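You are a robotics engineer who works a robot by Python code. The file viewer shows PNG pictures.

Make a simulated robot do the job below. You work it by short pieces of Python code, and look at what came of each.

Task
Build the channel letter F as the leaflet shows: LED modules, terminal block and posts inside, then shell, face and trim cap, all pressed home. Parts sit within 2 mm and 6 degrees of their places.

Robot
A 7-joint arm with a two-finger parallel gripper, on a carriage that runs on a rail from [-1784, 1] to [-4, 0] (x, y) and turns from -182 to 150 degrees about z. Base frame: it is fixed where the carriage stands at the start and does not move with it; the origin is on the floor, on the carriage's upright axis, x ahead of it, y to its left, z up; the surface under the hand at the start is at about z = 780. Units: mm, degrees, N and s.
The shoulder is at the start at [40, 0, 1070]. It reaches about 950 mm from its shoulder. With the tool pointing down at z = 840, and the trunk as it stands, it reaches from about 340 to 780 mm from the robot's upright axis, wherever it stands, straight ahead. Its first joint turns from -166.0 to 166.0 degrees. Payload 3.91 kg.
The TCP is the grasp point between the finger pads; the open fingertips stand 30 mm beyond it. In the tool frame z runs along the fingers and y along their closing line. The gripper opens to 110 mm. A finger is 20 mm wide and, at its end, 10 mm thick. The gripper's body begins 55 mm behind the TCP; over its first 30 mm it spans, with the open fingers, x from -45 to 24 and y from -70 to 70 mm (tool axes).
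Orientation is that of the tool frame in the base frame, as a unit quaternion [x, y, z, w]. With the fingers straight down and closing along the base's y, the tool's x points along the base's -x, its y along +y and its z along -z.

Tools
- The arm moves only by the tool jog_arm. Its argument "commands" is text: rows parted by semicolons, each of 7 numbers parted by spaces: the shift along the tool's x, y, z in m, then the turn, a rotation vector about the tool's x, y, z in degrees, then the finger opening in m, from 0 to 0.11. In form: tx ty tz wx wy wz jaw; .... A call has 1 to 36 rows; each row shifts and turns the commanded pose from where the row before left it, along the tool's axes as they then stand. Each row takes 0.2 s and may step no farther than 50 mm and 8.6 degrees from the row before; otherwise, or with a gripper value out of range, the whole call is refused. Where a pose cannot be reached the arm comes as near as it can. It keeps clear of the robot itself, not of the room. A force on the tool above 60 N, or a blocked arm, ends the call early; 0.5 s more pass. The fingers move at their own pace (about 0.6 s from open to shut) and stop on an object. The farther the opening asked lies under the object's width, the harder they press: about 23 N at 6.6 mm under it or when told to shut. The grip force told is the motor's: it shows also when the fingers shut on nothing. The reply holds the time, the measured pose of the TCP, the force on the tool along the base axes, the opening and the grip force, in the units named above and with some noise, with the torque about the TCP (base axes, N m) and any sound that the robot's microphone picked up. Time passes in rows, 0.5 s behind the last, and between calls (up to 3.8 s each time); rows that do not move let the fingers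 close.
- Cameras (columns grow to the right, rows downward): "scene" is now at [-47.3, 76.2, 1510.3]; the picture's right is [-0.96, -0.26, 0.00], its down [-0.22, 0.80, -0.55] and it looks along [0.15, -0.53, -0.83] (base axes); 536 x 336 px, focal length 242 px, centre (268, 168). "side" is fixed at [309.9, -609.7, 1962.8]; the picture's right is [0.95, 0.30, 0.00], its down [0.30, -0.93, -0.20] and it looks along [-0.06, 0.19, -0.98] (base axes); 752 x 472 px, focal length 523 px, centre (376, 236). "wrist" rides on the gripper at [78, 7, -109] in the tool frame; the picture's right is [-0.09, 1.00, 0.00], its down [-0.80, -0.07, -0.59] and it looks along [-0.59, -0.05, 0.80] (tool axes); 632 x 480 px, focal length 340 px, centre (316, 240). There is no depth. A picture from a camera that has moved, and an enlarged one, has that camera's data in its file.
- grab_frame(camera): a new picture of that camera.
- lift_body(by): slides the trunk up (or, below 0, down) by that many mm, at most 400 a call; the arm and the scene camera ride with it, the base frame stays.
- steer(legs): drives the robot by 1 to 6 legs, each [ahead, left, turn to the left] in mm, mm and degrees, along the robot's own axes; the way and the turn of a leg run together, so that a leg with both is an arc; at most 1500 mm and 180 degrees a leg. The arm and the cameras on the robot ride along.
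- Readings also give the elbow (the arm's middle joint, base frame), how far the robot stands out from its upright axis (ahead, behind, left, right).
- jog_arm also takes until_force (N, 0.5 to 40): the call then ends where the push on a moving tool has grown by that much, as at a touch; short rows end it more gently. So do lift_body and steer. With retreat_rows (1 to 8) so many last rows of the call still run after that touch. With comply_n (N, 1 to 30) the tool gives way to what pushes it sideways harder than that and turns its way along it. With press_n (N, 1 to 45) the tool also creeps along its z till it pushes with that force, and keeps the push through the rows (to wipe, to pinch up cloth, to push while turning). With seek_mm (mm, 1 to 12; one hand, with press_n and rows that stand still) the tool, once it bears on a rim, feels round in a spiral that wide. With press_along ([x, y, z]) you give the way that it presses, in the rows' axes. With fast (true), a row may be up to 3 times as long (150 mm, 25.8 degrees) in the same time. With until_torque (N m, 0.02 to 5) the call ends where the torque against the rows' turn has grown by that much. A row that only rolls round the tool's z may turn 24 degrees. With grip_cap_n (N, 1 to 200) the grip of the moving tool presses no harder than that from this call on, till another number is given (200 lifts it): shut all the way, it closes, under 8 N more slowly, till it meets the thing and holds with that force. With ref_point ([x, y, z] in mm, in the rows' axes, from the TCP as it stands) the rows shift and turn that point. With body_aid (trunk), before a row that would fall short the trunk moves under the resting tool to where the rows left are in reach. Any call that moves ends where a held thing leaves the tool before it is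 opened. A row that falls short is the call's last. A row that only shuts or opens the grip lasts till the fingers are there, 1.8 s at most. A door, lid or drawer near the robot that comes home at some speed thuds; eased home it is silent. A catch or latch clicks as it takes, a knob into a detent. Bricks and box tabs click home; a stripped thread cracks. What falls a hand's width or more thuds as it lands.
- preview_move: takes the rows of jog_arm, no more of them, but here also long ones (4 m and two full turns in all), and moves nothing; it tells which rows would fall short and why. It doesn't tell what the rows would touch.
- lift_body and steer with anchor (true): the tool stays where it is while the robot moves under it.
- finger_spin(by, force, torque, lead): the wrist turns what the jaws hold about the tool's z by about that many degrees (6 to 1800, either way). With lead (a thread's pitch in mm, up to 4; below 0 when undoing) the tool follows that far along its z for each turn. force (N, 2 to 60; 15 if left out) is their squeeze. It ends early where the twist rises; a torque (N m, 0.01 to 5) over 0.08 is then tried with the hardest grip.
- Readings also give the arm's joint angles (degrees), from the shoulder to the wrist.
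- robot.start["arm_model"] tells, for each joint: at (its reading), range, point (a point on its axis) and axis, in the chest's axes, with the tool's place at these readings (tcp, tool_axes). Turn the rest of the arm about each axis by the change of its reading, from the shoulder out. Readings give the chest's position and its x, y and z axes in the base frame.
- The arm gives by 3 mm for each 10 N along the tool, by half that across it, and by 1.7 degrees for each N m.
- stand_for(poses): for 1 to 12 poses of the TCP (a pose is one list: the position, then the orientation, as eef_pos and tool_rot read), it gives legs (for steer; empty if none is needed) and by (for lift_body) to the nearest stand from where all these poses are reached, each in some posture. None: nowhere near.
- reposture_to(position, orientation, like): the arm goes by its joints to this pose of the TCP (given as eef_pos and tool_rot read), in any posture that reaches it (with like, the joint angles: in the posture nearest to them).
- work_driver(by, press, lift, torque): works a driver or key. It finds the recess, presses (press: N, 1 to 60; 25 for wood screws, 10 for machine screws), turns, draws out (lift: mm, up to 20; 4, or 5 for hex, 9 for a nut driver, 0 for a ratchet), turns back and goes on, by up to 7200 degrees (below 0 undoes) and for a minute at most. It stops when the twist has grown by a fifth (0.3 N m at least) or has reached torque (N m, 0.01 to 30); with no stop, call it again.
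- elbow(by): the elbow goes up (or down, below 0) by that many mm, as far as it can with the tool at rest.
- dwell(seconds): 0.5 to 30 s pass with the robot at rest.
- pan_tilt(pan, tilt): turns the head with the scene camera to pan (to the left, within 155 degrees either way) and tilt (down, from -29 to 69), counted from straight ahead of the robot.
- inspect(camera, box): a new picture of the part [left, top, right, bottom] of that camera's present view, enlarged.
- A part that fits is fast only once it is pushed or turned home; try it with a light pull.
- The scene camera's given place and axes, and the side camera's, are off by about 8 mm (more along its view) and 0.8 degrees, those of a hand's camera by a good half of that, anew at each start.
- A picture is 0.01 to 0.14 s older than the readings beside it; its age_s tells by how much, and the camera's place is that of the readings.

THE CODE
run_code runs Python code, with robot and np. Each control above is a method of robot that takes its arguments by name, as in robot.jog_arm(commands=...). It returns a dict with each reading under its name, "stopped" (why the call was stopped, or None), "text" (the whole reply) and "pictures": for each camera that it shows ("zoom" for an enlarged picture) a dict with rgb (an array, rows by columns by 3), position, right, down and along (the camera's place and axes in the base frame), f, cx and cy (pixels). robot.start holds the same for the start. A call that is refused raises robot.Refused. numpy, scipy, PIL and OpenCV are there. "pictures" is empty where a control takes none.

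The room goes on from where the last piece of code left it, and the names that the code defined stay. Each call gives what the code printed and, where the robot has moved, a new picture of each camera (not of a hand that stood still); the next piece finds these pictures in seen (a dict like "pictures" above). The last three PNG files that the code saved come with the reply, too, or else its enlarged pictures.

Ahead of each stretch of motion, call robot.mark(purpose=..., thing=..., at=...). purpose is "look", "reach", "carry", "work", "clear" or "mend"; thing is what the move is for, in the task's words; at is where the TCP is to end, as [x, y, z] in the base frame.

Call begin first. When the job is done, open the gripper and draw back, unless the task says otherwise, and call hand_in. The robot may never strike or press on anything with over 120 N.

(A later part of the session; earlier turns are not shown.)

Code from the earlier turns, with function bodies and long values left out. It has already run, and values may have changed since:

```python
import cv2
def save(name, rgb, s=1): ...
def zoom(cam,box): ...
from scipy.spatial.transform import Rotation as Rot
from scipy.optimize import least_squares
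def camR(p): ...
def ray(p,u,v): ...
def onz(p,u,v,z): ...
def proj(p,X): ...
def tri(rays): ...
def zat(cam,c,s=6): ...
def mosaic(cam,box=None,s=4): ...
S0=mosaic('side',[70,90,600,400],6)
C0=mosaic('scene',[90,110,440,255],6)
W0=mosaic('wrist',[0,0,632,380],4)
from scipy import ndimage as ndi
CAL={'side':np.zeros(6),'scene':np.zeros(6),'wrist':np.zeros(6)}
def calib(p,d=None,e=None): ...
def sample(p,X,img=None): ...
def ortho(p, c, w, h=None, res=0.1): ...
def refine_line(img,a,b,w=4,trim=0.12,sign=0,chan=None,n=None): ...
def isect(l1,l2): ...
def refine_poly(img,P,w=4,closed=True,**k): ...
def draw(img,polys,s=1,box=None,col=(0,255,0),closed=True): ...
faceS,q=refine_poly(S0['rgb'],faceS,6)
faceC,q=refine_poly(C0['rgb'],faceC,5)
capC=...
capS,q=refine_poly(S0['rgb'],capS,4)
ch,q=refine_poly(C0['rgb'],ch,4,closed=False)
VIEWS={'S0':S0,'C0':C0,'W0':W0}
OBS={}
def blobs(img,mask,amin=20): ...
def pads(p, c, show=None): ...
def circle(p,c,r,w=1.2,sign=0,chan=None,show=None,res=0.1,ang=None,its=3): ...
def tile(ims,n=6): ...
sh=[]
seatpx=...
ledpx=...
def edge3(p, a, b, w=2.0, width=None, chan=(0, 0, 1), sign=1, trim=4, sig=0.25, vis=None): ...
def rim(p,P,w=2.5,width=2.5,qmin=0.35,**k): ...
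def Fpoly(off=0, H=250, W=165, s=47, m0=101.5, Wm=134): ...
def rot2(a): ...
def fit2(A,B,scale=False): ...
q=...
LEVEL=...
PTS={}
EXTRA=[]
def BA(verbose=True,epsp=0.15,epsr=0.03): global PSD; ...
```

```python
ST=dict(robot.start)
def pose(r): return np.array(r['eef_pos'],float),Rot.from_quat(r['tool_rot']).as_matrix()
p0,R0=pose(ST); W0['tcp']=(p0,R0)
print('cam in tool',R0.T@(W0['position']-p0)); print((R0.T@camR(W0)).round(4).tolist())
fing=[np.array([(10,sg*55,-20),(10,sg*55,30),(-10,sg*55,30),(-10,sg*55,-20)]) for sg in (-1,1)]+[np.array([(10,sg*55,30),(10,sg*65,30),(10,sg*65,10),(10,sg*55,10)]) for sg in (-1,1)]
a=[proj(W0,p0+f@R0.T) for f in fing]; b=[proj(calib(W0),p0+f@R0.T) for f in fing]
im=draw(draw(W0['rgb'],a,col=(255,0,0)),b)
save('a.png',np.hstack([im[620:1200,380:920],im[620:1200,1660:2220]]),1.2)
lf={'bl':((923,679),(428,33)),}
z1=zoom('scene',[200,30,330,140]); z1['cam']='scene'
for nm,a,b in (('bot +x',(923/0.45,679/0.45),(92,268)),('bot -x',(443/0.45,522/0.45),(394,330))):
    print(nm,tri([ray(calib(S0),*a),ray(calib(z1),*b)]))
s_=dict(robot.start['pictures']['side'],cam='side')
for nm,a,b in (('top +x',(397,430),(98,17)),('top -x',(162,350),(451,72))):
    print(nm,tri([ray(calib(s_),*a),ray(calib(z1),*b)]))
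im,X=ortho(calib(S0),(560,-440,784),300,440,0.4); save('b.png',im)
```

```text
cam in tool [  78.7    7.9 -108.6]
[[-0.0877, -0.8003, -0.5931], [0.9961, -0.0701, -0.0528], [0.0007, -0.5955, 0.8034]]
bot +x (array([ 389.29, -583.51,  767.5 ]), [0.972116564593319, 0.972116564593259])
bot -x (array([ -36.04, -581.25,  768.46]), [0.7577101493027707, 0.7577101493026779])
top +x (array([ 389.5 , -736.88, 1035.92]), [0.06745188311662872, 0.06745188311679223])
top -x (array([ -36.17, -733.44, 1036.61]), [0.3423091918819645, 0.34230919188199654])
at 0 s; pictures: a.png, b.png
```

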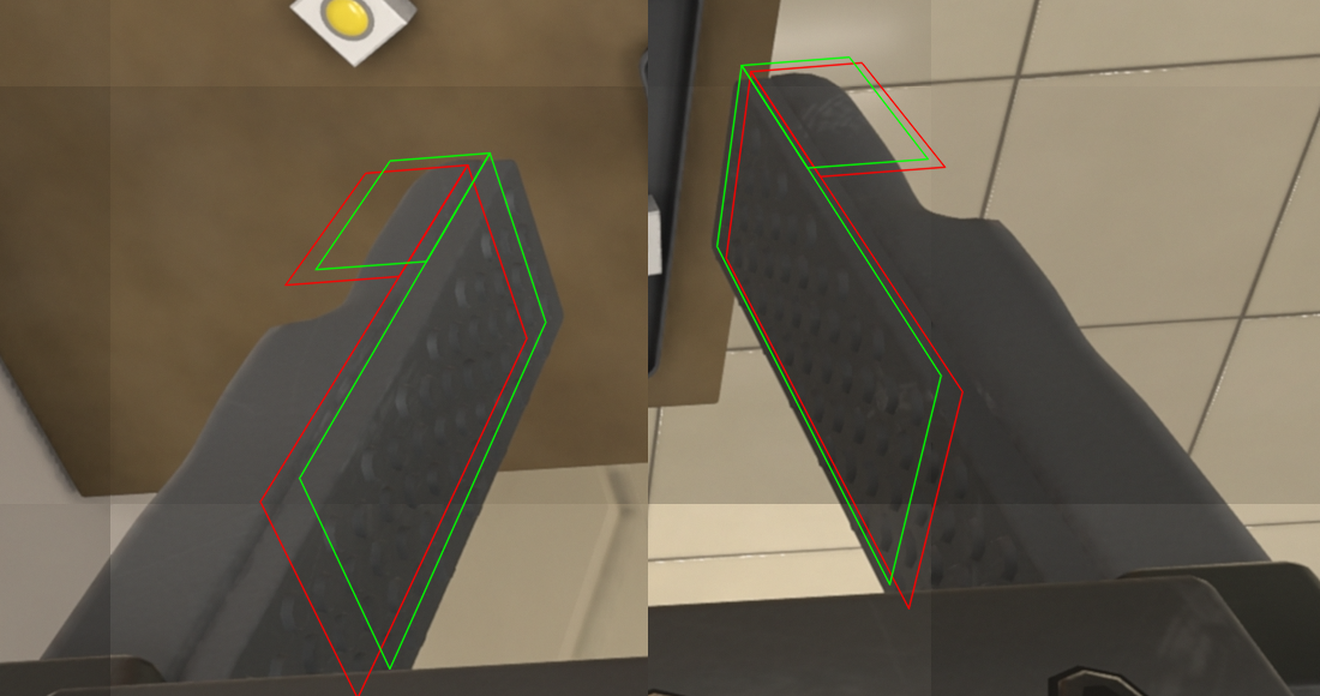

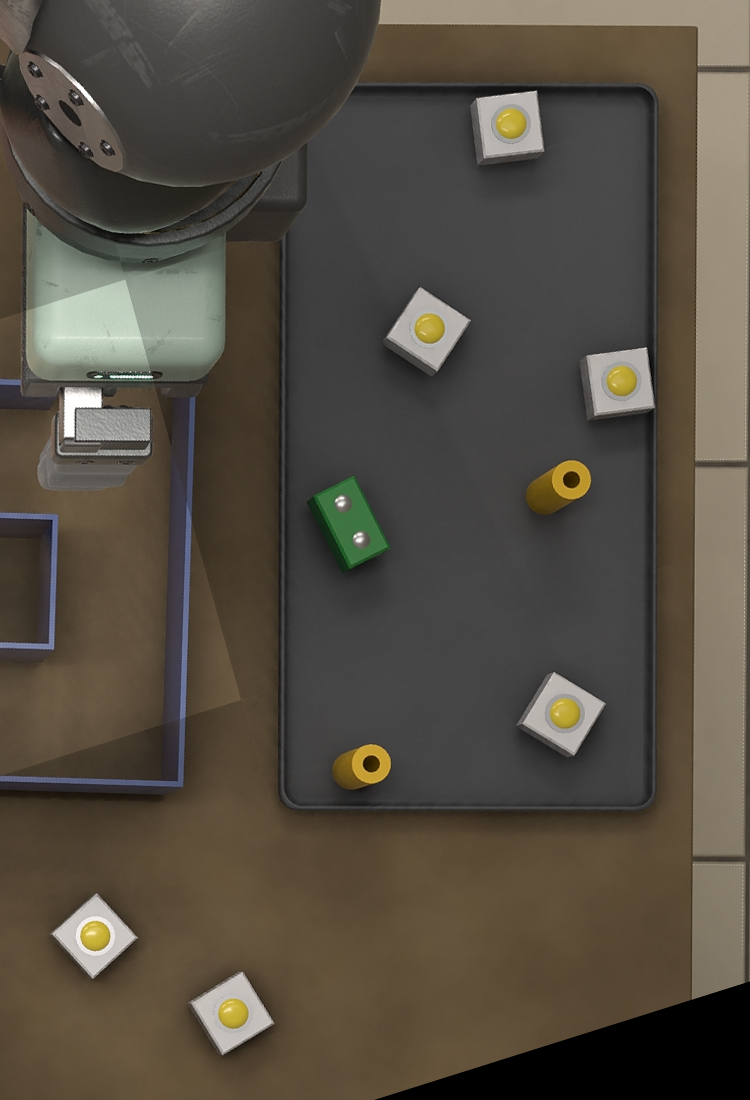

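```python
def rect(p,c,th,a=24.5,b=24.5,w=1.5,chan=(1,1,1),sign=1,show=None):
    c=np.array(c,float)
    for it in range(3):
        P=np.c_[np.array([(-a,-b),(a,-b),(a,b),(-a,b)])/2@rot2(th).T+c[:2],np.full(4,c[2])]
        Ls=[edge3(p,P[i],P[(i+1)%4],w,None,chan,sign,trim=2.5,sig=0.15) for i in range(4)]
        Q=np.array([isect((Ls[i-1][0][:2],Ls[i-1][1][:2]),(Ls[i][0][:2],Ls[i][1][:2])) for i in range(4)])
        an=[(np.degrees(np.arctan2(*(l[1]-l[0])[1::-1]))-90*i-th+180)%360-180 for i,l in enumerate(Ls)]
        th+=np.median(an); c[:2]=Q.mean(0)
    d=np.linalg.norm(Q-np.roll(Q,-1,0),axis=1)
    if show is not None:
        im,_=ortho(p,c,48,48,0.12); show.append(draw(im,[200+(Q-c[:2])*[1,-1]/0.12]))
    return c,round(th,2),d,[round(l[2],2) for l in Ls]
LTH={1:-48,2:-58,3:-32,4:-34,5:7,6:7}; sh=[]
for k in LTH:
    c,th,d,q=rect(calib(S0),PTS[f'led{k}'],LTH[k],show=sh); print(k,c,th,d,q); LTH[k]=th
c,th,d,q=rect(calib(S0),(550.5,-428.5,786),-62,32,18.5,2,chan=(-1,2,-1),show=sh); print(c,th,d,q)
save('a.png',tile(sh,4))
RD=np.diag([-1.,1,-1])
def Rt(psi,lean=0): return Rot.from_euler('z',psi,degrees=True).as_matrix()@RD@Rot.from_euler('y',-lean,degrees=True).as_matrix()
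def quat(R): return Rot.from_matrix(R).as_quat().round(5).tolist()
for k in LTH:
    for lean in (0,5,10,15,20):
        R=Rt(LTH[k],lean); p=PTS[f'led{k}']+[0,0,-8]-30*R[:,2]
        r=robot.stand_for(poses=[p.tolist()+quat(R),(p+[0,0,70]).tolist()+quat(R)])
        print(k,lean,r['text'].replace('\n',' | '))
        if r.get('legs')==[] and not r.get('by'): break
```

```text
1 [ 448.41 -594.38  780.31] -47.58 [24.49 24.31 24.49 24.5 ] [1.0, 1.0, 0.96, 1.0]
2 [ 503.76 -625.48  780.31] -58.58 [24.46 24.37 24.46 24.47] [1.0, 1.0, 1.0, 0.96]
3 [ 635.75 -505.49  783.9 ] -31.37 [24.44 24.41 24.34 24.4 ] [1.0, 0.88, 1.0, 1.0]
4 [ 581.59 -351.67  783.9 ] -33.4 [24.45 24.42 24.51 24.39] [1.0, 1.0, 1.0, 1.0]
5 [ 658.37 -372.64  783.9 ] 7.68 [24.44 24.35 24.5  24.32] [1.0, 0.96, 1.0, 1.0]
6 [ 614.11 -269.85  783.9 ] 6.97 [24.21 24.45 24.29 24.3 ] [1.0, 1.0, 1.0, 1.0]
[ 550.38 -429.21  786.  ] -63.38 [32.66 18.34 32.53 18.31] [1.0, 1.0, 1.0, 1.0]
1 0 legs: None | by: None
1 5 legs: [] | by: 0.0
2 0 legs: None | by: None
2 5 legs: None | by: None
2 10 legs: None | by: None
2 15 legs: None | by: None
2 20 legs: [] | by: 0.0
3 0 legs: None | by: None
3 5 legs: None | by: None
3 10 legs: None | by: None
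3 15 legs: None | by: None
3 20 legs: [] | by: 0.0
4 0 legs: [] | by: 0.0
5 0 legs: None | by: None
5 5 legs: [[0.0, 0.0, -15.0]] | by: 0.0
5 10 legs: [] | by: 0.0
6 0 legs: [] | by: 0.0
at 0 s; pictures: scene, wrist, side, a.png
```

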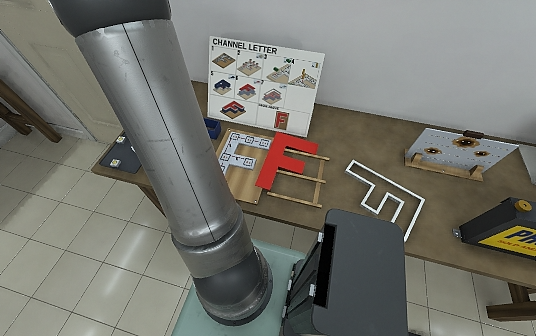

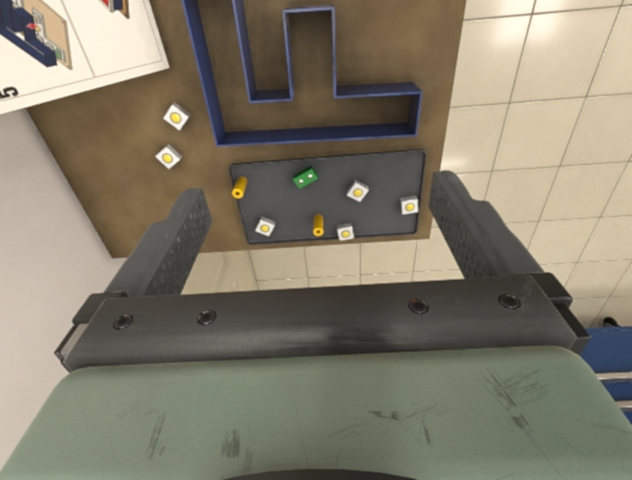

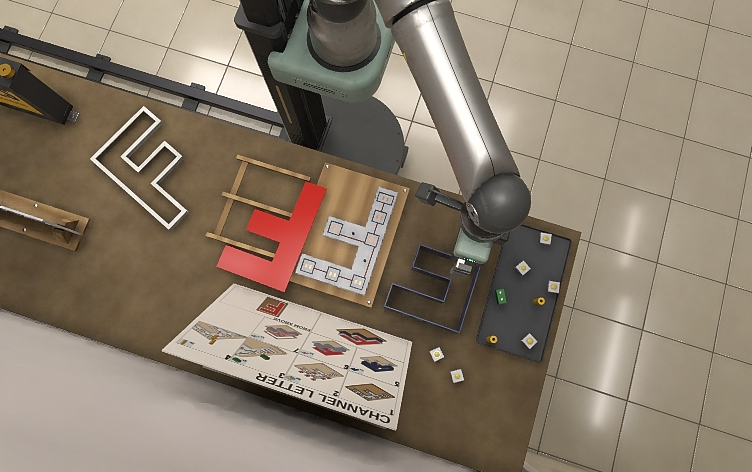

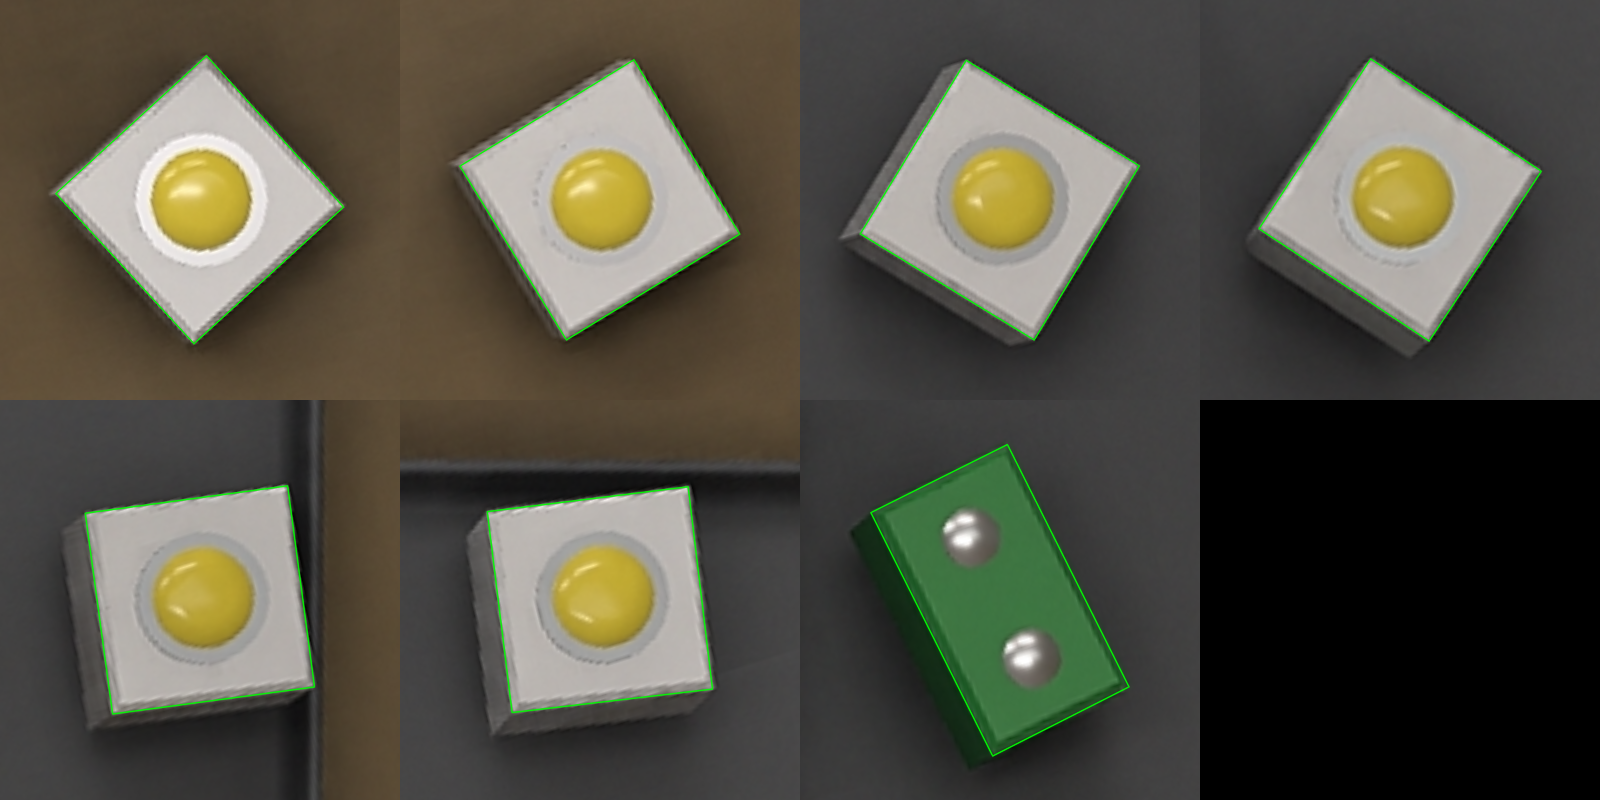

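```python
from scipy.spatial.transform import Slerp
from scipy.special import comb
LOG=[]
def rows_of(p,R,seq):
    out=[]
    for q,Q,j in seq:
        d=R.T@(q-p)/1000; w=Rot.from_matrix(R.T@Q).as_rotvec(degrees=True)
        out.append('%.6f %.6f %.6f %.4f %.4f %.4f %.5f'%(*d,*w,j/1000)); p,R=q,Q
    return '; '.join(out)
def curve(P,rad):
    # polyline with rounded corners
    P=[np.array(x,float) for x in P]; pts=[P[0]]
    for i in range(1,len(P)-1):
        a,b=P[i-1]-P[i],P[i+1]-P[i]; la,lb=np.linalg.norm(a),np.linalg.norm(b)
        r_=rad[i-1] if isinstance(rad,(list,tuple)) else rad
        ra,rb=r_ if isinstance(r_,(list,tuple)) else (r_,r_)
        A=P[i]+a/la*min(ra,la*(0.95 if i==1 else 0.5)); B=P[i]+b/lb*min(rb,lb*(0.95 if i==len(P)-2 else 0.5))
        for t in np.linspace(0,1,25): pts.append((1-t)**2*A+2*t*(1-t)*P[i]+t*t*B)
    pts.append(P[-1]); pts=np.array(pts); s=np.r_[0,np.cumsum(np.linalg.norm(np.diff(pts,axis=0),axis=1))]
    return pts,s
def plan(via,R1,j0,j1=None,v=44,acc=14,rad=50,rw=(0,1),jw=(0,1),start=None,wmax=8.0,nmin=1):
    p,R=start or pose(ST); j1=j0 if j1 is None else j1
    pts,s=curve([p]+list(via),rad); L=max(s[-1],1e-6)
    rv=Rot.from_matrix(R1@R.T).as_rotvec() if not callable(R1) else None
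    for n in range(nmin,200):
        k=np.arange(n); st=np.minimum(v,acc*np.minimum(k+0.7,n-k-0.3))
        if st.sum()<L: continue
        u=np.cumsum(st)/st.sum(); tt=(k+1)/n
        a=np.clip((u-rw[0])/(rw[1]-rw[0]),0,1); b=np.clip((u-jw[0])/(jw[1]-jw[0]),0,1)
        Rs=[R1(x) if rv is None else Rot.from_rotvec(rv*x).as_matrix()@R for x in a]
        if max(np.degrees(Rot.from_matrix(A.T@B).magnitude()) for A,B in zip([R]+Rs[:-1],Rs))>wmax: continue
        return [(np.array([np.interp(x*L,s,pts[:,i]) for i in range(3)]),Q,j0+(j1-j0)*y) for x,Q,y in zip(u,Rs,b)]
def tell(r):
    p,R=pose(r); psi=np.degrees(np.arctan2(-R[0,1],R[1,1]))
    print('t',r['time_s'],'p',p,'psi %.2f lean %.2f roll %.2f'%(psi,np.degrees(np.arcsin(-R[2,0])),np.degrees(np.arcsin(R[2,1]))),'F',r['contact_force'],'T',r['wrist_torque'],'open',r['opening'],'grip',r['gripper_force'],'| stopped:',r['stopped'])
    known=('time_s','eef_pos','tool_rot','contact_force:','wrist_torque','opening','gripper_force','joint angles','elbow','trunk travel','robot x','stands out','chest','head pan')
    for l in r['text'].split('\n'):
        if not l.startswith(known): print('   >',l)
def run(seq,**k):
    global ST
    p,R=pose(ST); r=robot.jog_arm(commands=rows_of(p,R,seq),**k); ST=r; LOG.append({a:b for a,b in r.items() if a!='pictures'}); tell(r)
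    print('   off aim',pose(r)[0]-seq[-1][0],Rot.from_matrix(pose(r)[1]@seq[-1][1].T).as_rotvec(degrees=True)); return r
def prev(seq):
    p,R=pose(ST); r=robot.preview_move(commands=rows_of(p,R,seq)); print(len(seq),'rows:',r['text']); return r
def mark(pu,th,at): robot.mark(purpose=pu,thing=th,at=[round(float(v),1) for v in at])
tgt=np.array([578.5,-353,875.])
seq=plan([tgt+[0,0,70],tgt],Rt(-33.4),110,40,rad=[(200,60)],rw=(0,0.9))
prev(seq)
mark('reach','LED module',tgt); r=run(seq); print(r['text'])
```

```text
11 rows: every row is in reach
t 2.9 p [ 578.2 -352.2  876.3] psi -33.46 lean -0.03 roll 0.11 F [-0.1, 0.6, -0.5] T [0.04, -0.01, -0.01] open 38.8 grip 0.1 | stopped: None
   > joints allow a turn about the tool's z of: [200.0, -200.0]
   off aim [-0.3  0.8  1.3] [ 0.11 -0.03 -0.06]
time_s: 2.9
eef_pos: [578.2, -352.2, 876.3]
tool_rot: [0.288, 0.958, 0.001, 0.0]
contact_force: [-0.1, 0.6, -0.5]
wrist_torque: [0.04, -0.01, -0.01]
opening: 38.8
gripper_force: 0.1
joint angles: [31.9, 54.1, -2.1, 71.9, 2.1, 54.1, -0.8]
elbow: [317.9, -172.7, 1261.3]
joints allow a turn about the tool's z of: [200.0, -200.0]
trunk travel left (down, up): [-515.0, 75.0]
robot x, y, heading: [0.1, 0.6, 0.3]
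stands out: [637.0, 1994.0, 220.0, 412.0]
chest position: [-0.7, -0.2, 1070.9]
chest axes: [[1.0, 0.0, 0.0], [0.0, 1.0, 0.0], [0.0, 0.0, 1.0]]
head pan, tilt: [-74.7, 56.4]
at 3 s; pictures: scene, wrist, side
```

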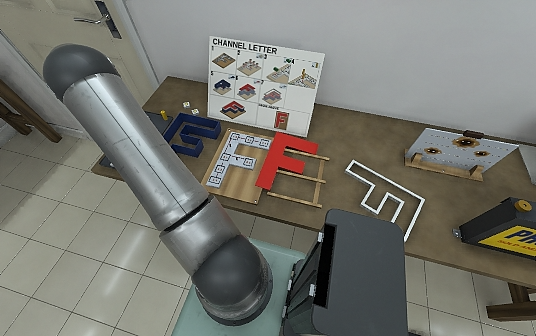

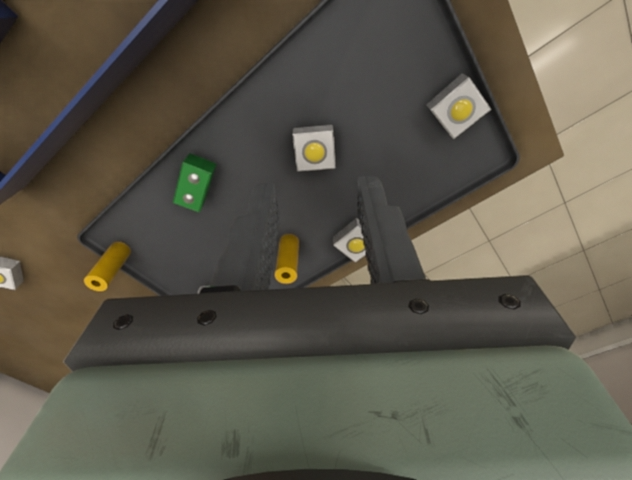

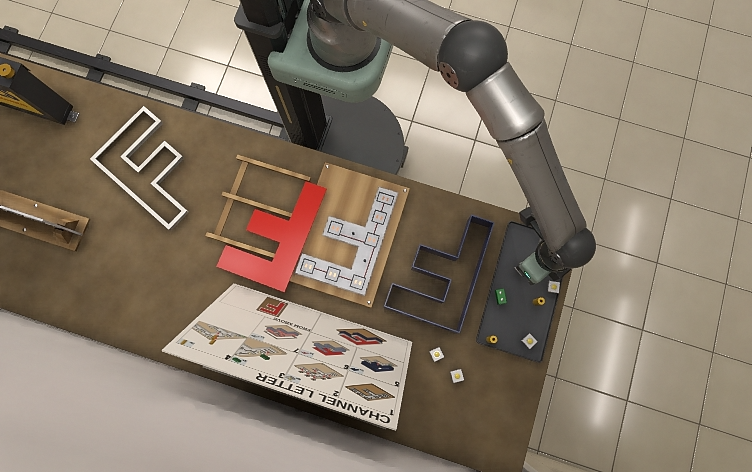

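```python
RC=R0.T@camR(W0); PC=R0.T@(W0['position']-p0)
def tcp_of(p):
    R=camR(p)@RC.T; return np.array(p['position'])-R@PC,R
for p in (r['pictures']['wrist'],seen['wrist'],robot.grab_frame(camera='wrist')['pictures']['wrist']):
    a,A=tcp_of(p); print(a,Rot.from_matrix(A@Rt(-33.4).T).as_rotvec(degrees=True),p['age_s'])
print(seen['scene']['position'],seen['scene']['along'].tolist())
W1=mosaic('wrist',[0,0,520,310],3); VIEWS['W1']=W1
def look(v,leds=(),posts=(),seats=(),sh=None,w=2.5):
    p=calib(VIEWS[v]); H,W=p['rgb'].shape[:2]
    ins=lambda X:(lambda u:15<u[0]<W-15 and 15<u[1]<H-15)(proj(p,X))
    for k in leds:
        c=PTS[f'led{k}'].copy()
        if not ins(c): continue
        im,X=ortho(p,c,30,30,0.2); f=im.astype(float); m=(f[...,0]+f[...,1]-2*f[...,2])/(f.sum(-1)+30)>0.35
        if m.sum()>1500: c[:2]=X[m].mean(0)[:2]
        c,r_,q=circle(p,c,7.8,1.2,sign=1,chan=[1,1,0],show=sh); print(v,'led',k,c-PTS[f'led{k}'],round(r_,2),round(q,2))
        if q>0.6 and 7.5<r_<8.2: OBS[v,f'led{k}']=proj(p,c)
    for k in posts:
        c=PTS[f'post{k}'].copy()
        if not ins(c): continue
        c,r_,q=circle(p,c,3.2,w,sign=1,show=sh,its=5); print(v,'post',k,c-PTS[f'post{k}'],round(r_,2),round(q,2))
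        if q>0.6 and 2.9<r_<3.5: OBS[v,f'post{k}']=proj(p,c)
    for k in seats:
        c=(PTS[f'pad{k}0']+PTS[f'pad{k}1'])/2
        if not ins(c): continue
        o=pads(p,c,sh)
        if o and min(o[1])>2500 and max(o[1])<3900 and abs(o[1][0]-o[1][1])<250:
            OBS[v,f'pad{k}0'],OBS[v,f'pad{k}1']=o[0]; print(v,'seat',k,(onz(p,*o[0][0],c[2])+onz(p,*o[0][1],c[2]))/2-c,o[1])
sh=[]; look('W1',(4,5,6),(1,2),sh=sh)
C1=mosaic('scene',[140,90,290,215],6); VIEWS['C1']=C1; look('C1',(1,2),(1,),'ABCDEFT',sh=sh)
S1=mosaic('side',[375,205,505,340],6); VIEWS['S1']=S1
for v in ('S1','C1'):
    p=calib(VIEWS[v]); out,q=rim(p,np.array([PTS[f'shell{i}'] for i in range(10)]),w=1.5); print(q)
    for i,X in out.items():
        if v=='S1': OBS[v,f'shell{i}']=proj(p,X)
BA()
for n in ('led4','led1','padA0','padA1','post1','shell0'): print(n,PTS[n],PSD[n])
save('a.png',tile(sh)); 
im=W1['rgb'][330:900,600:1320].astype(float); save('b.png',np.clip((im-30)*3,0,255),1.8)
```

```text
Traceback (most recent call last):
  File "code14", line 5, in <module>
    for p in (r['pictures']['wrist'],seen['wrist'],robot.grab_frame(camera='wrist')['pictures']['wrist']):
              ~~~~~~~~~~~~~^^^^^^^^^
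KeyError: 'wrist'
at 3 s; pictures: none, as the robot has not moved
```

```python
for p in (seen['wrist'],robot.grab_frame(camera='wrist')['pictures']['wrist']):
    a,A=tcp_of(p); print(a,Rot.from_matrix(A@Rt(-33.4).T).as_rotvec(degrees=True),p['age_s'])
print(seen['scene']['position'],seen['scene']['along'].tolist())
W1=mosaic('wrist',[0,0,520,310],3); VIEWS['W1']=W1
def look(v,leds=(),posts=(),seats=(),sh=None,w=2.5):
    p=calib(VIEWS[v]); H,W=p['rgb'].shape[:2]
    ins=lambda X:(lambda u:15<u[0]<W-15 and 15<u[1]<H-15)(proj(p,X))
    for k in leds:
        c=PTS[f'led{k}'].copy()
        if not ins(c): continue
        im,X=ortho(p,c,30,30,0.2); f=im.astype(float); m=(f[...,0]+f[...,1]-2*f[...,2])/(f.sum(-1)+30)>0.45
        if m.sum()>1500: c[:2]=X[m].mean(0)[:2]
        c,r_,q=circle(p,c,7.8,1.2,sign=1,chan=[1,1,0],show=sh); print(v,'led',k,c-PTS[f'led{k}'],round(r_,2),round(q,2))
        if q>0.6 and 7.5<r_<8.2: OBS[v,f'led{k}']=proj(p,c)
    for k in posts:
        c=PTS[f'post{k}'].copy()
        if not ins(c): continue
        c,r_,q=circle(p,c,3.2,w,sign=1,show=sh,its=5); print(v,'post',k,c-PTS[f'post{k}'],round(r_,2),round(q,2))
        if q>0.6 and 2.9<r_<3.5: OBS[v,f'post{k}']=proj(p,c)
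    for k in seats:
        c=(PTS[f'pad{k}0']+PTS[f'pad{k}1'])/2
        if not ins(c): continue
        o=pads(p,c,sh)
        if o and min(o[1])>2500 and max(o[1])<3900 and abs(o[1][0]-o[1][1])<250:
            OBS[v,f'pad{k}0'],OBS[v,f'pad{k}1']=o[0]; print(v,'seat',k,(onz(p,*o[0][0],c[2])+onz(p,*o[0][1],c[2]))/2-c,o[1])
sh=[]; look('W1',(4,5,6),(1,2),sh=sh)
C1=mosaic('scene',[140,90,290,215],6); VIEWS['C1']=C1; look('C1',(1,2),(1,),'ABCDEFT',sh=sh)
S1=mosaic('side',[375,205,505,340],6); VIEWS['S1']=S1
for v in ('S1','C1'):
    p=calib(VIEWS[v]); out,q=rim(p,np.array([PTS[f'shell{i}'] for i in range(10)]),w=1.5); print(q)
    for i,X in out.items():
        if v=='S1': OBS[v,f'shell{i}']=proj(p,X)
BA()
for n in ('led4','led1','padA0','padA1','post1','shell0'): print(n,PTS[n],PSD[n])
save('a.png',tile(sh)); 
im=W1['rgb'][330:900,600:1320].astype(float); save('b.png',np.clip((im-30)*3,0,255),1.8)
```

```text
[ 578.02 -352.15  875.36] [ 0.09  0.16 -0.28] 0.016
[ 578.02 -352.15  875.36] [ 0.09  0.16 -0.28] 0.016
[ -47.3   76.2 1510.3] [0.1464, -0.5341, -0.8326]
W1 led 4 [-1.98 -3.03  0.  ] 8.03 0.99
W1 led 5 [-0.85 -3.27  0.  ] 8.06 0.82
W1 led 6 [-1.32 -1.77  0.  ] 8.1 1.0
W1 post 1 [1.2  0.16 0.  ] 2.85 0.43
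W1 post 2 [-1.14  0.34  0.  ] 4.11 0.51
C1 led 1 [-0.43  0.71  0.  ] 8.05 0.81
C1 led 2 [-0.25  0.34  0.  ] 8.01 0.67
C1 post 1 [-0.37  0.34  0.  ] 3.31 0.84
C1 seat A [ 0.06 -0.01  0.  ] [2825, 2856]
C1 seat B [ 0.03 -0.    0.  ] [2831, 2861]
C1 seat C [0.02 0.04 0.  ] [2743, 2824]
C1 seat D [0.06 0.   0.  ] [2889, 2920]
C1 seat E [0.02 0.02 0.  ] [2864, 2858]
C1 seat F [0.04 0.02 0.  ] [2909, 2907]
C1 seat T [ 0.07 -0.01 -0.  ] [2933, 2944]
[1.0, 1.0, 1.0, 1.0, 1.0, 1.0, 1.0, 1.0, 1.0, 1.0]
[0.97, 1.0, 1.0, 1.0, 1.0, 1.0, 1.0, 0.15, 0.14, 0.53]
side [ 0.92 -1.63  6.03  0.05  0.05  0.11] +- [1.34 1.79 3.44 0.07 0.06 0.17]
scene [-1.64  2.76  7.51  0.35  0.6   0.11] +- [2.68 2.33 3.06 0.04 0.1  0.14]
wrist [ 0.02 -0.59 -7.99 -0.53  0.17 -0.12] +- [1.23 2.   2.74 0.08 0.11 0.15]
C0 30 rms 0.06 max 0.24 face3 
C1 17 rms 0.06 max 0.15 led1 
S0 48 rms 0.03 max 0.09 face3 
S1 10 rms 0.02 max 0.04 shell8 
W0 16 rms 0.03 max 0.05 led1 [-0.01 -0.01  0.01  0.   -0.   -0.  ]
W1 3 rms 0.02 max 0.03 led6 [ 0.01  0.01 -0.   -0.   -0.    0.01]
led4 [ 576.96 -350.69  791.27] [1.1  0.92 3.26]
led1 [ 445.12 -591.15  787.29] [0.72 0.79 3.27]
padA0 [ 110.3  -493.03  795.19] [0.95 1.52 3.25]
padA1 [ 120.33 -493.07  795.19] [0.94 1.49 3.25]
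post1 [ 548.5  -524.93  817.45] [0.81 0.76 3.26]
shell0 [ 473.56 -533.27  825.15] [0.8  0.78 3.28]
at 3 s; pictures: a.png, b.png
```

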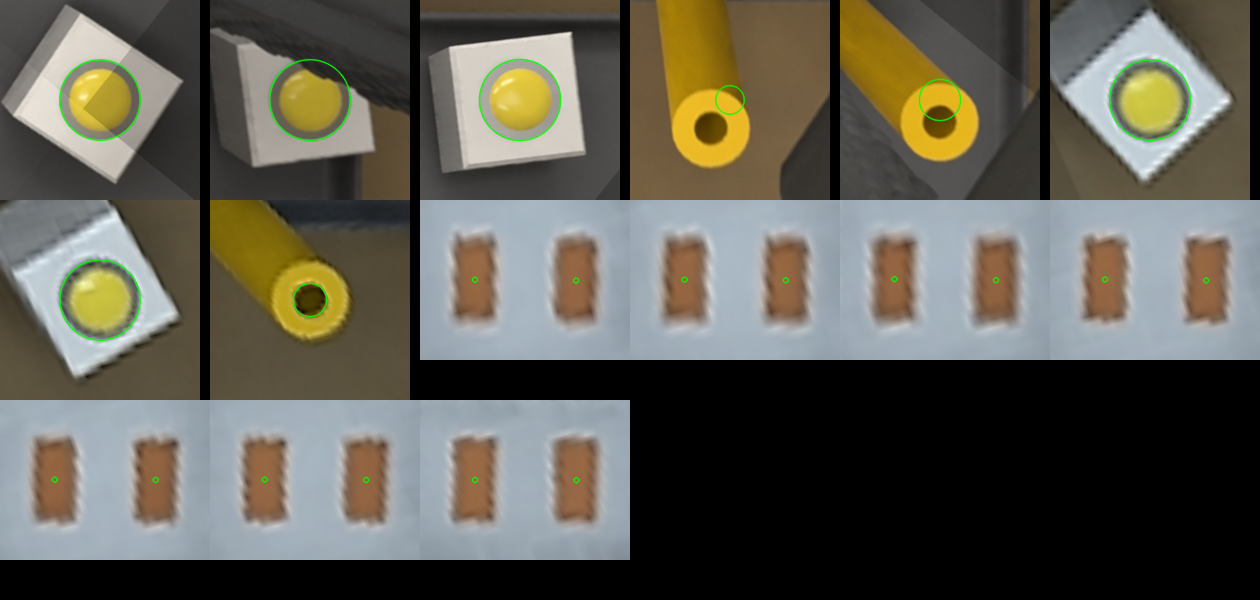

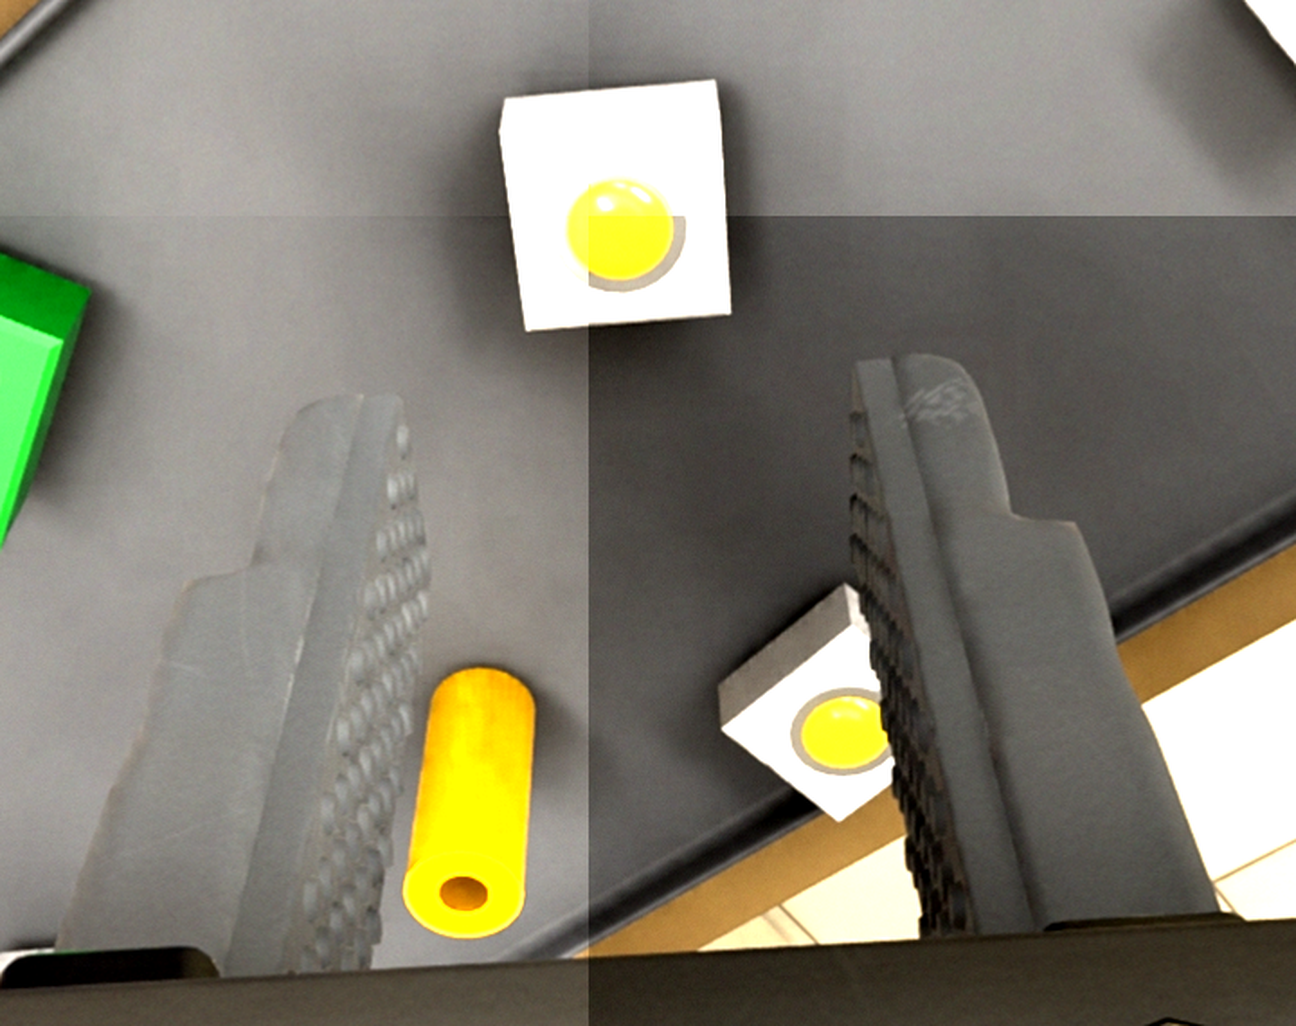

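```python
PAIRS=[(pose(robot.start),(W0['position'],camR(W0))),(pose(ST),(W1['position'],camR(W1)))]
def remount():
    global RC,PC
    RC=Rot.from_matrix([R.T@C for (p,R),(c,C) in PAIRS]).mean().as_matrix()
    d=np.array([RC@C.T@(c-p) for (p,R),(c,C) in PAIRS]); PC=np.clip(d.mean(0),[77.5,6.5,-109.5],[78.5,7.5,-108.5]); return d
print(remount(),PC)
def toolcam(v,d=None):
    p={k:w for k,w in (VIEWS[v] if isinstance(v,str) else v).items() if k!='eps'}; p.update(position=PC,right=RC[:,0],down=RC[:,1],along=RC[:,2]); return calib(p,d)
FO=[('W0',(514/1.2+380,160/1.2+620),1,-1,110.1),('W0',(86/1.2+1660,80/1.2+620),1,1,110.1),('W0',(564/1.2+380,316/1.2+620),-1,-1,110.1),('W0',(64/1.2+1660,246/1.2+620),-1,1,110.1),
('W1',(402/1.8+600,396/1.8+330),1,-1,38.8),('W1',(856/1.8+600,361/1.8+330),1,1,38.8)]
sh=[];look('W1',(4,5,6),(1,2),sh=sh); BA()
for v,uv,sx,sy,op in FO: print(v,sx,sy*op/2,onz(toolcam(v),*uv,30))
for n in ('led4','led1','padA0','padA1','post1','shell0'): print(n,PTS[n],PSD[n])
print(rect(calib(W1),PTS['led4'],LTH[4],show=sh))
p=calib(W1); a=onz(p,*(np.array((505,98))/1.8+(600,330)),777); b=onz(p,*(np.array((716,80))/1.8+(600,330)),777)
print((a-PTS['led4'])[:2]@rot2(LTH[4]),(b-PTS['led4'])[:2]@rot2(LTH[4]), p['position'])
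```

```text
[[  78.55    8.16 -108.69]
 [  78.73    8.1  -107.75]] [  78.5    7.5 -108.5]
W1 led 4 [-0.01 -0.01  0.  ] 7.83 0.99
W1 led 5 [-0.03  0.01  0.  ] 7.87 0.82
W1 led 6 [0.03 0.01 0.  ] 7.91 1.0
W1 post 1 [-0.35  0.09  0.  ] 3.21 1.0
W1 post 2 [-0.18 -0.1   0.  ] 3.24 1.0
side [ 0.88 -1.98  6.07  0.04  0.06  0.11] +- [1.33 1.76 3.35 0.07 0.06 0.17]
scene [-1.67  2.97  7.4   0.36  0.59  0.11] +- [2.67 2.32 2.98 0.04 0.1  0.14]
wrist [ 0.37 -0.6  -8.09 -0.55  0.16 -0.15] +- [1.16 1.99 2.75 0.08 0.11 0.14]
C0 30 rms 0.07 max 0.24 face3 
C1 17 rms 0.06 max 0.16 led1 
S0 48 rms 0.03 max 0.09 face3 
S1 10 rms 0.02 max 0.04 shell8 
W0 16 rms 0.03 max 0.06 post1 [-0.01 -0.01  0.    0.01 -0.   -0.02]
W1 5 rms 0.04 max 0.06 post1 [ 0.01  0.    0.   -0.01  0.    0.03]
W0 1 -55.05 [ 10.53 -52.85  30.  ]
W0 1 55.05 [ 9.91 56.15 30.  ]
W0 -1 -55.05 [ -8.23 -52.9   30.  ]
W0 -1 55.05 [-8.82 56.14 30.  ]
W1 1 -19.4 [ 10.21 -17.91  30.  ]
W1 1 19.4 [10.2  21.82 30.  ]
led4 [ 577.09 -350.41  791.45] [1.09 0.88 3.24]
led1 [ 445.2  -590.84  787.49] [0.71 0.78 3.25]
padA0 [ 110.41 -492.75  795.33] [0.91 1.51 3.23]
padA1 [ 120.45 -492.79  795.33] [0.9  1.49 3.23]
post1 [ 548.52 -524.62  817.67] [0.78 0.74 3.23]
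shell0 [ 473.63 -532.98  825.31] [0.78 0.76 3.25]
(array([ 576.7 , -350.1 ,  791.45]), np.float64(-33.53), array([23.91, 24.12, 23.91, 24.19]), [1.0, 1.0, 1.0, 1.0])
[-11.13 -12.38] [-11.06  12.25] [ 513.33 -298.5   990.36]
at 3 s; pictures: none, as the robot has not moved
```

```python
def fingers(p,R,op):
    out=[]
    for sg in (-1,1):
        y=sg*op/2
        out.append(p+np.array([(9.4,y,-20),(9.4,y,30),(-9.4,y,30),(-9.4,y,-20)])@R.T)
        out.append(p+np.array([(9.4,y,30),(9.4,y+sg*10,30),(-9.4,y+sg*10,30),(-9.4,y,30)])@R.T)
    return out
def around(cam,X,s=8):
    p=dict(robot.grab_frame(camera=cam)['pictures'][cam],cam=cam); q=zat(cam,proj(calib(p),X),s); q['cam']=cam; return q
a,A=tcp_of(W0); F=[proj(calib(S0),f) for f in fingers(a,A,110)]; c=F[1].mean(0)
save('a.png',np.hstack([draw(S0['rgb'],f,4,[c[0]-60,c[1]-110,c[0]+110,c[1]+60]) for f in (F,[])]))
a,A=tcp_of(W1)
z=around('side',a); save('b.png',draw(z['rgb'],[proj(calib(z),f) for f in fingers(a,A,39.5)],1.5))
sh=[]
for v,k in (('S0','T'),('C1','T'),('S0','A'),('C1','A')):
    c=(PTS[f'pad{k}0']+PTS[f'pad{k}1'])/2
    for dz in (0,3,5):
        im,_=ortho(calib(VIEWS[v]),c+[0,0,dz],44,36,0.11); hx,hy=(16,9) if k=='T' else (12,12)
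        sh.append(draw(im,[np.array([(-hx,-hy),(hx,-hy),(hx,hy),(-hx,hy)])/0.11+[200,163.6]]))
save('c.png',tile(sh,3))
```

```text
at 3 s; pictures: a.png, b.png, c.png
```

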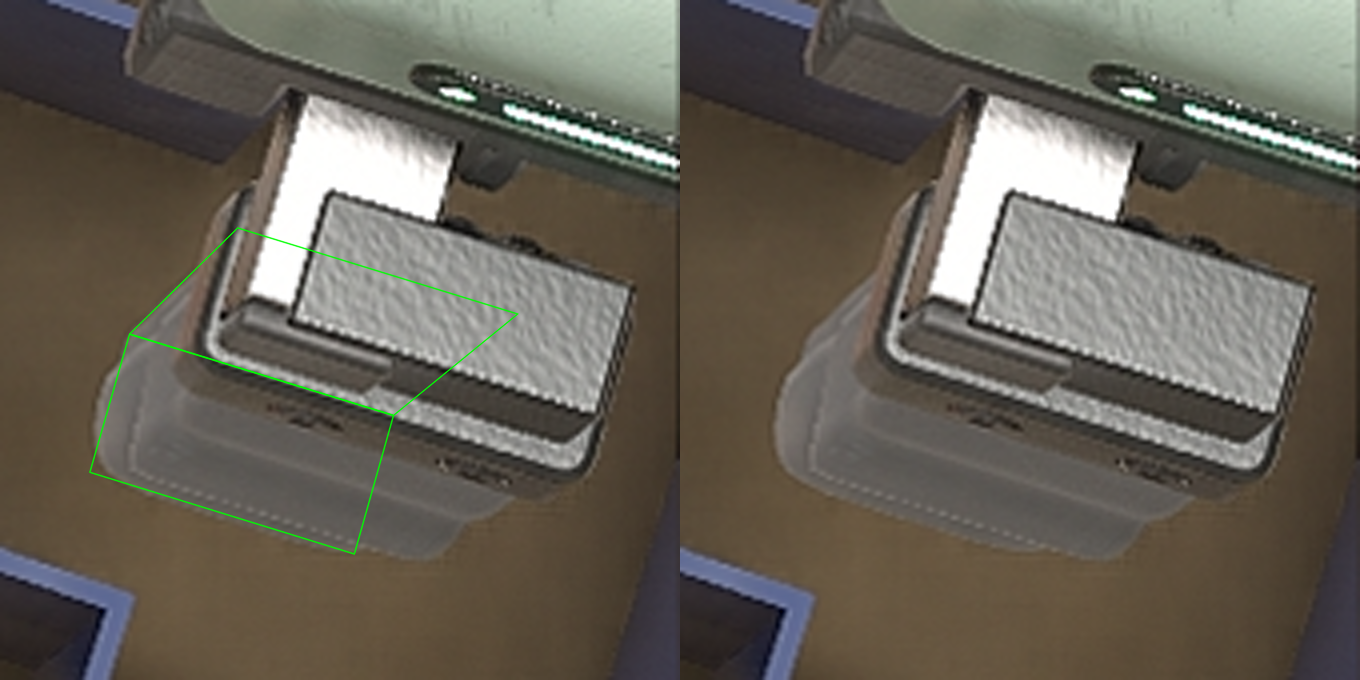

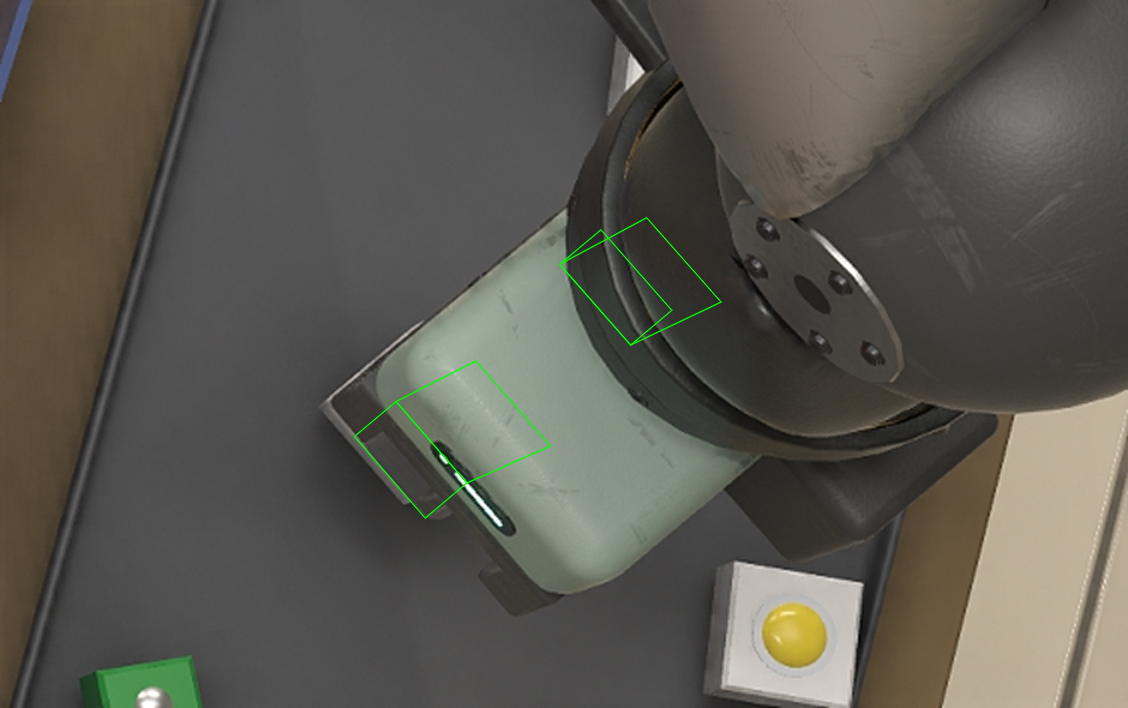

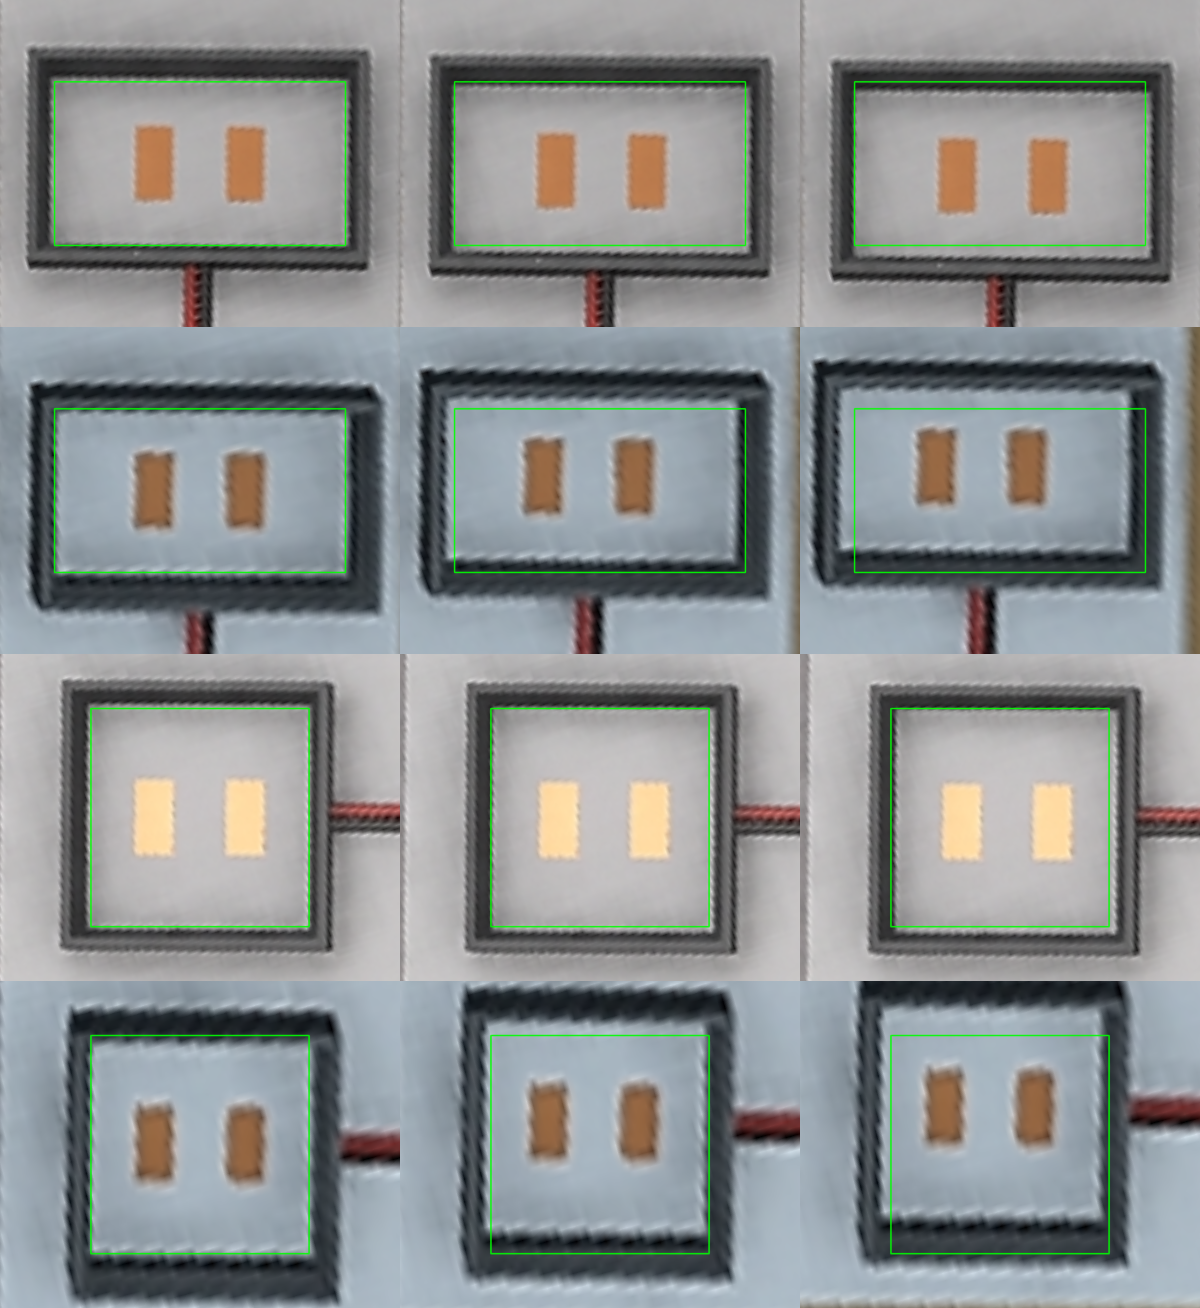

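```python
FV={v:{k:w for k,w in VIEWS[v].items() if k!='rgb'} for v in ('W0','W1')}
def fing_con(P,cal):
    X=np.array([onz(toolcam(FV[v],cal['wrist']),*uv,30) for v,uv,sx,sy,op in FO])
    return np.r_[X[:4,0].mean()/0.3,X[:,1].mean()/0.2]
EXTRA[:]=[fing_con]; BA()
for v,uv,sx,sy,op in FO: print(v,sx,sy*op/2,onz(toolcam(v),*uv,30))
for n in ('led4','padA0','padA1'): print(n,PTS[n],PSD[n])
def here():
    p=robot.grab_frame(camera='wrist')['pictures']['wrist']; return tcp_of(p)
NOW=here()
def tell(r):
    p,R=NOW; psi=np.degrees(np.arctan2(-R[0,1],R[1,1]))
    print('t',r['time_s'],'p',p,'read-p',pose(r)[0]-p,'psi %.2f lean %.2f roll %.2f'%(psi,np.degrees(np.arcsin(-R[2,0])),np.degrees(np.arcsin(R[2,1]))),'F',r['contact_force'],'T',r['wrist_torque'],'open',r['opening'],'grip',r['gripper_force'],'| stopped:',r['stopped'])
    known=('time_s','eef_pos','tool_rot','contact_force:','wrist_torque','opening','gripper_force','joint','elbow','trunk travel','robot x','stands out','chest','head pan')
    for l in r['text'].split('\n'):
        if not l.startswith(known): print('   >',l)
def after(r):
    global ST,NOW
    ST=r; p=robot.grab_frame(camera='wrist')['pictures']['wrist']; NOW=tcp_of(p); PAIRS.append((pose(r),(p['position'],camR(p)))); LOG.append({a:b for a,b in r.items() if a!='pictures'}); tell(r); return r
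def run(seq,**k):
    r=after(robot.jog_arm(commands=rows_of(*NOW,seq),**k))
    print('   off aim',NOW[0]-seq[-1][0],Rot.from_matrix(NOW[1]@seq[-1][1].T).as_rotvec(degrees=True)); return r
def prev(seq):
    r=robot.preview_move(commands=rows_of(*NOW,seq)); print(len(seq),'rows:',r['text']); return r['text']=='every row is in reach'
_plan=plan
def plan(via,R1,j0,j1=None,start=None,**k): return _plan(via,R1,j0,j1,start=start or NOW,**k)
c,th,d,q=rect(calib(W1),PTS['led4']-[0,0,1.3],LTH[4]); print(c,th,d,q)
tgt=np.r_[PTS['led4'][:2],PTS['led4'][2]-7.2+30]; R=Rt(th)
seq=plan([tgt],R,40,v=25,acc=8,rw=(0,0.5)); seq+=[(tgt,R,40),(tgt,R,15)]
mark('reach','LED module',tgt); r=run(seq)
```

```text
side [ 0.6  -0.76  5.26  0.05  0.02  0.02] +- [1.29 1.39 2.21 0.07 0.06 0.15]
scene [-0.32  0.42  7.7   0.36  0.55  0.03] +- [2.31 1.48 1.79 0.04 0.09 0.13]
wrist [-1.41  0.62 -9.42 -0.48  0.23 -0.22] +- [0.33 0.38 1.91 0.06 0.09 0.13]
C0 30 rms 0.07 max 0.24 face3 
C1 17 rms 0.06 max 0.20 led1 
S0 48 rms 0.03 max 0.10 face3 
S1 10 rms 0.02 max 0.03 shell8 
W0 16 rms 0.04 max 0.09 post1 [-0.06  0.01 -0.03  0.02  0.01 -0.02]
W1 5 rms 0.04 max 0.07 post1 [ 0.06 -0.01  0.03 -0.02 -0.    0.03]
W0 1 -55.05 [  9.71 -55.18  30.  ]
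W0 1 55.05 [ 9.26 55.11 30.  ]
W0 -1 -55.05 [ -9.25 -55.19  30.  ]
W0 -1 55.05 [-9.67 55.12 30.  ]
W1 1 -19.4 [  9.45 -19.83  30.  ]
W1 1 19.4 [ 9.5  20.36 30.  ]
led4 [ 576.09 -351.61  793.34] [0.77 0.56 1.64]
padA0 [ 110.22 -494.52  797.34] [0.84 0.98 1.58]
padA1 [ 120.24 -494.54  797.34] [0.83 0.96 1.58]
[ 576.1  -351.63  792.04] -33.43 [24.01 24.3  24.08 24.3 ] [1.0, 1.0, 1.0, 1.0]
t 4.6 p [ 574.88 -352.26  815.82] read-p [ 1.52 -0.64 -0.62] psi -33.08 lean -0.19 roll 0.11 F [0.0, 0.3, -0.3] T [-0.01, -0.03, 0.01] open 23.0 grip 18.9 | stopped: None
   > mean force: [0.11, -0.14, -0.24]
   off aim [-1.21 -0.65 -0.32] [0.2  0.1  0.35]
at 5 s; pictures: scene, wrist, side
```

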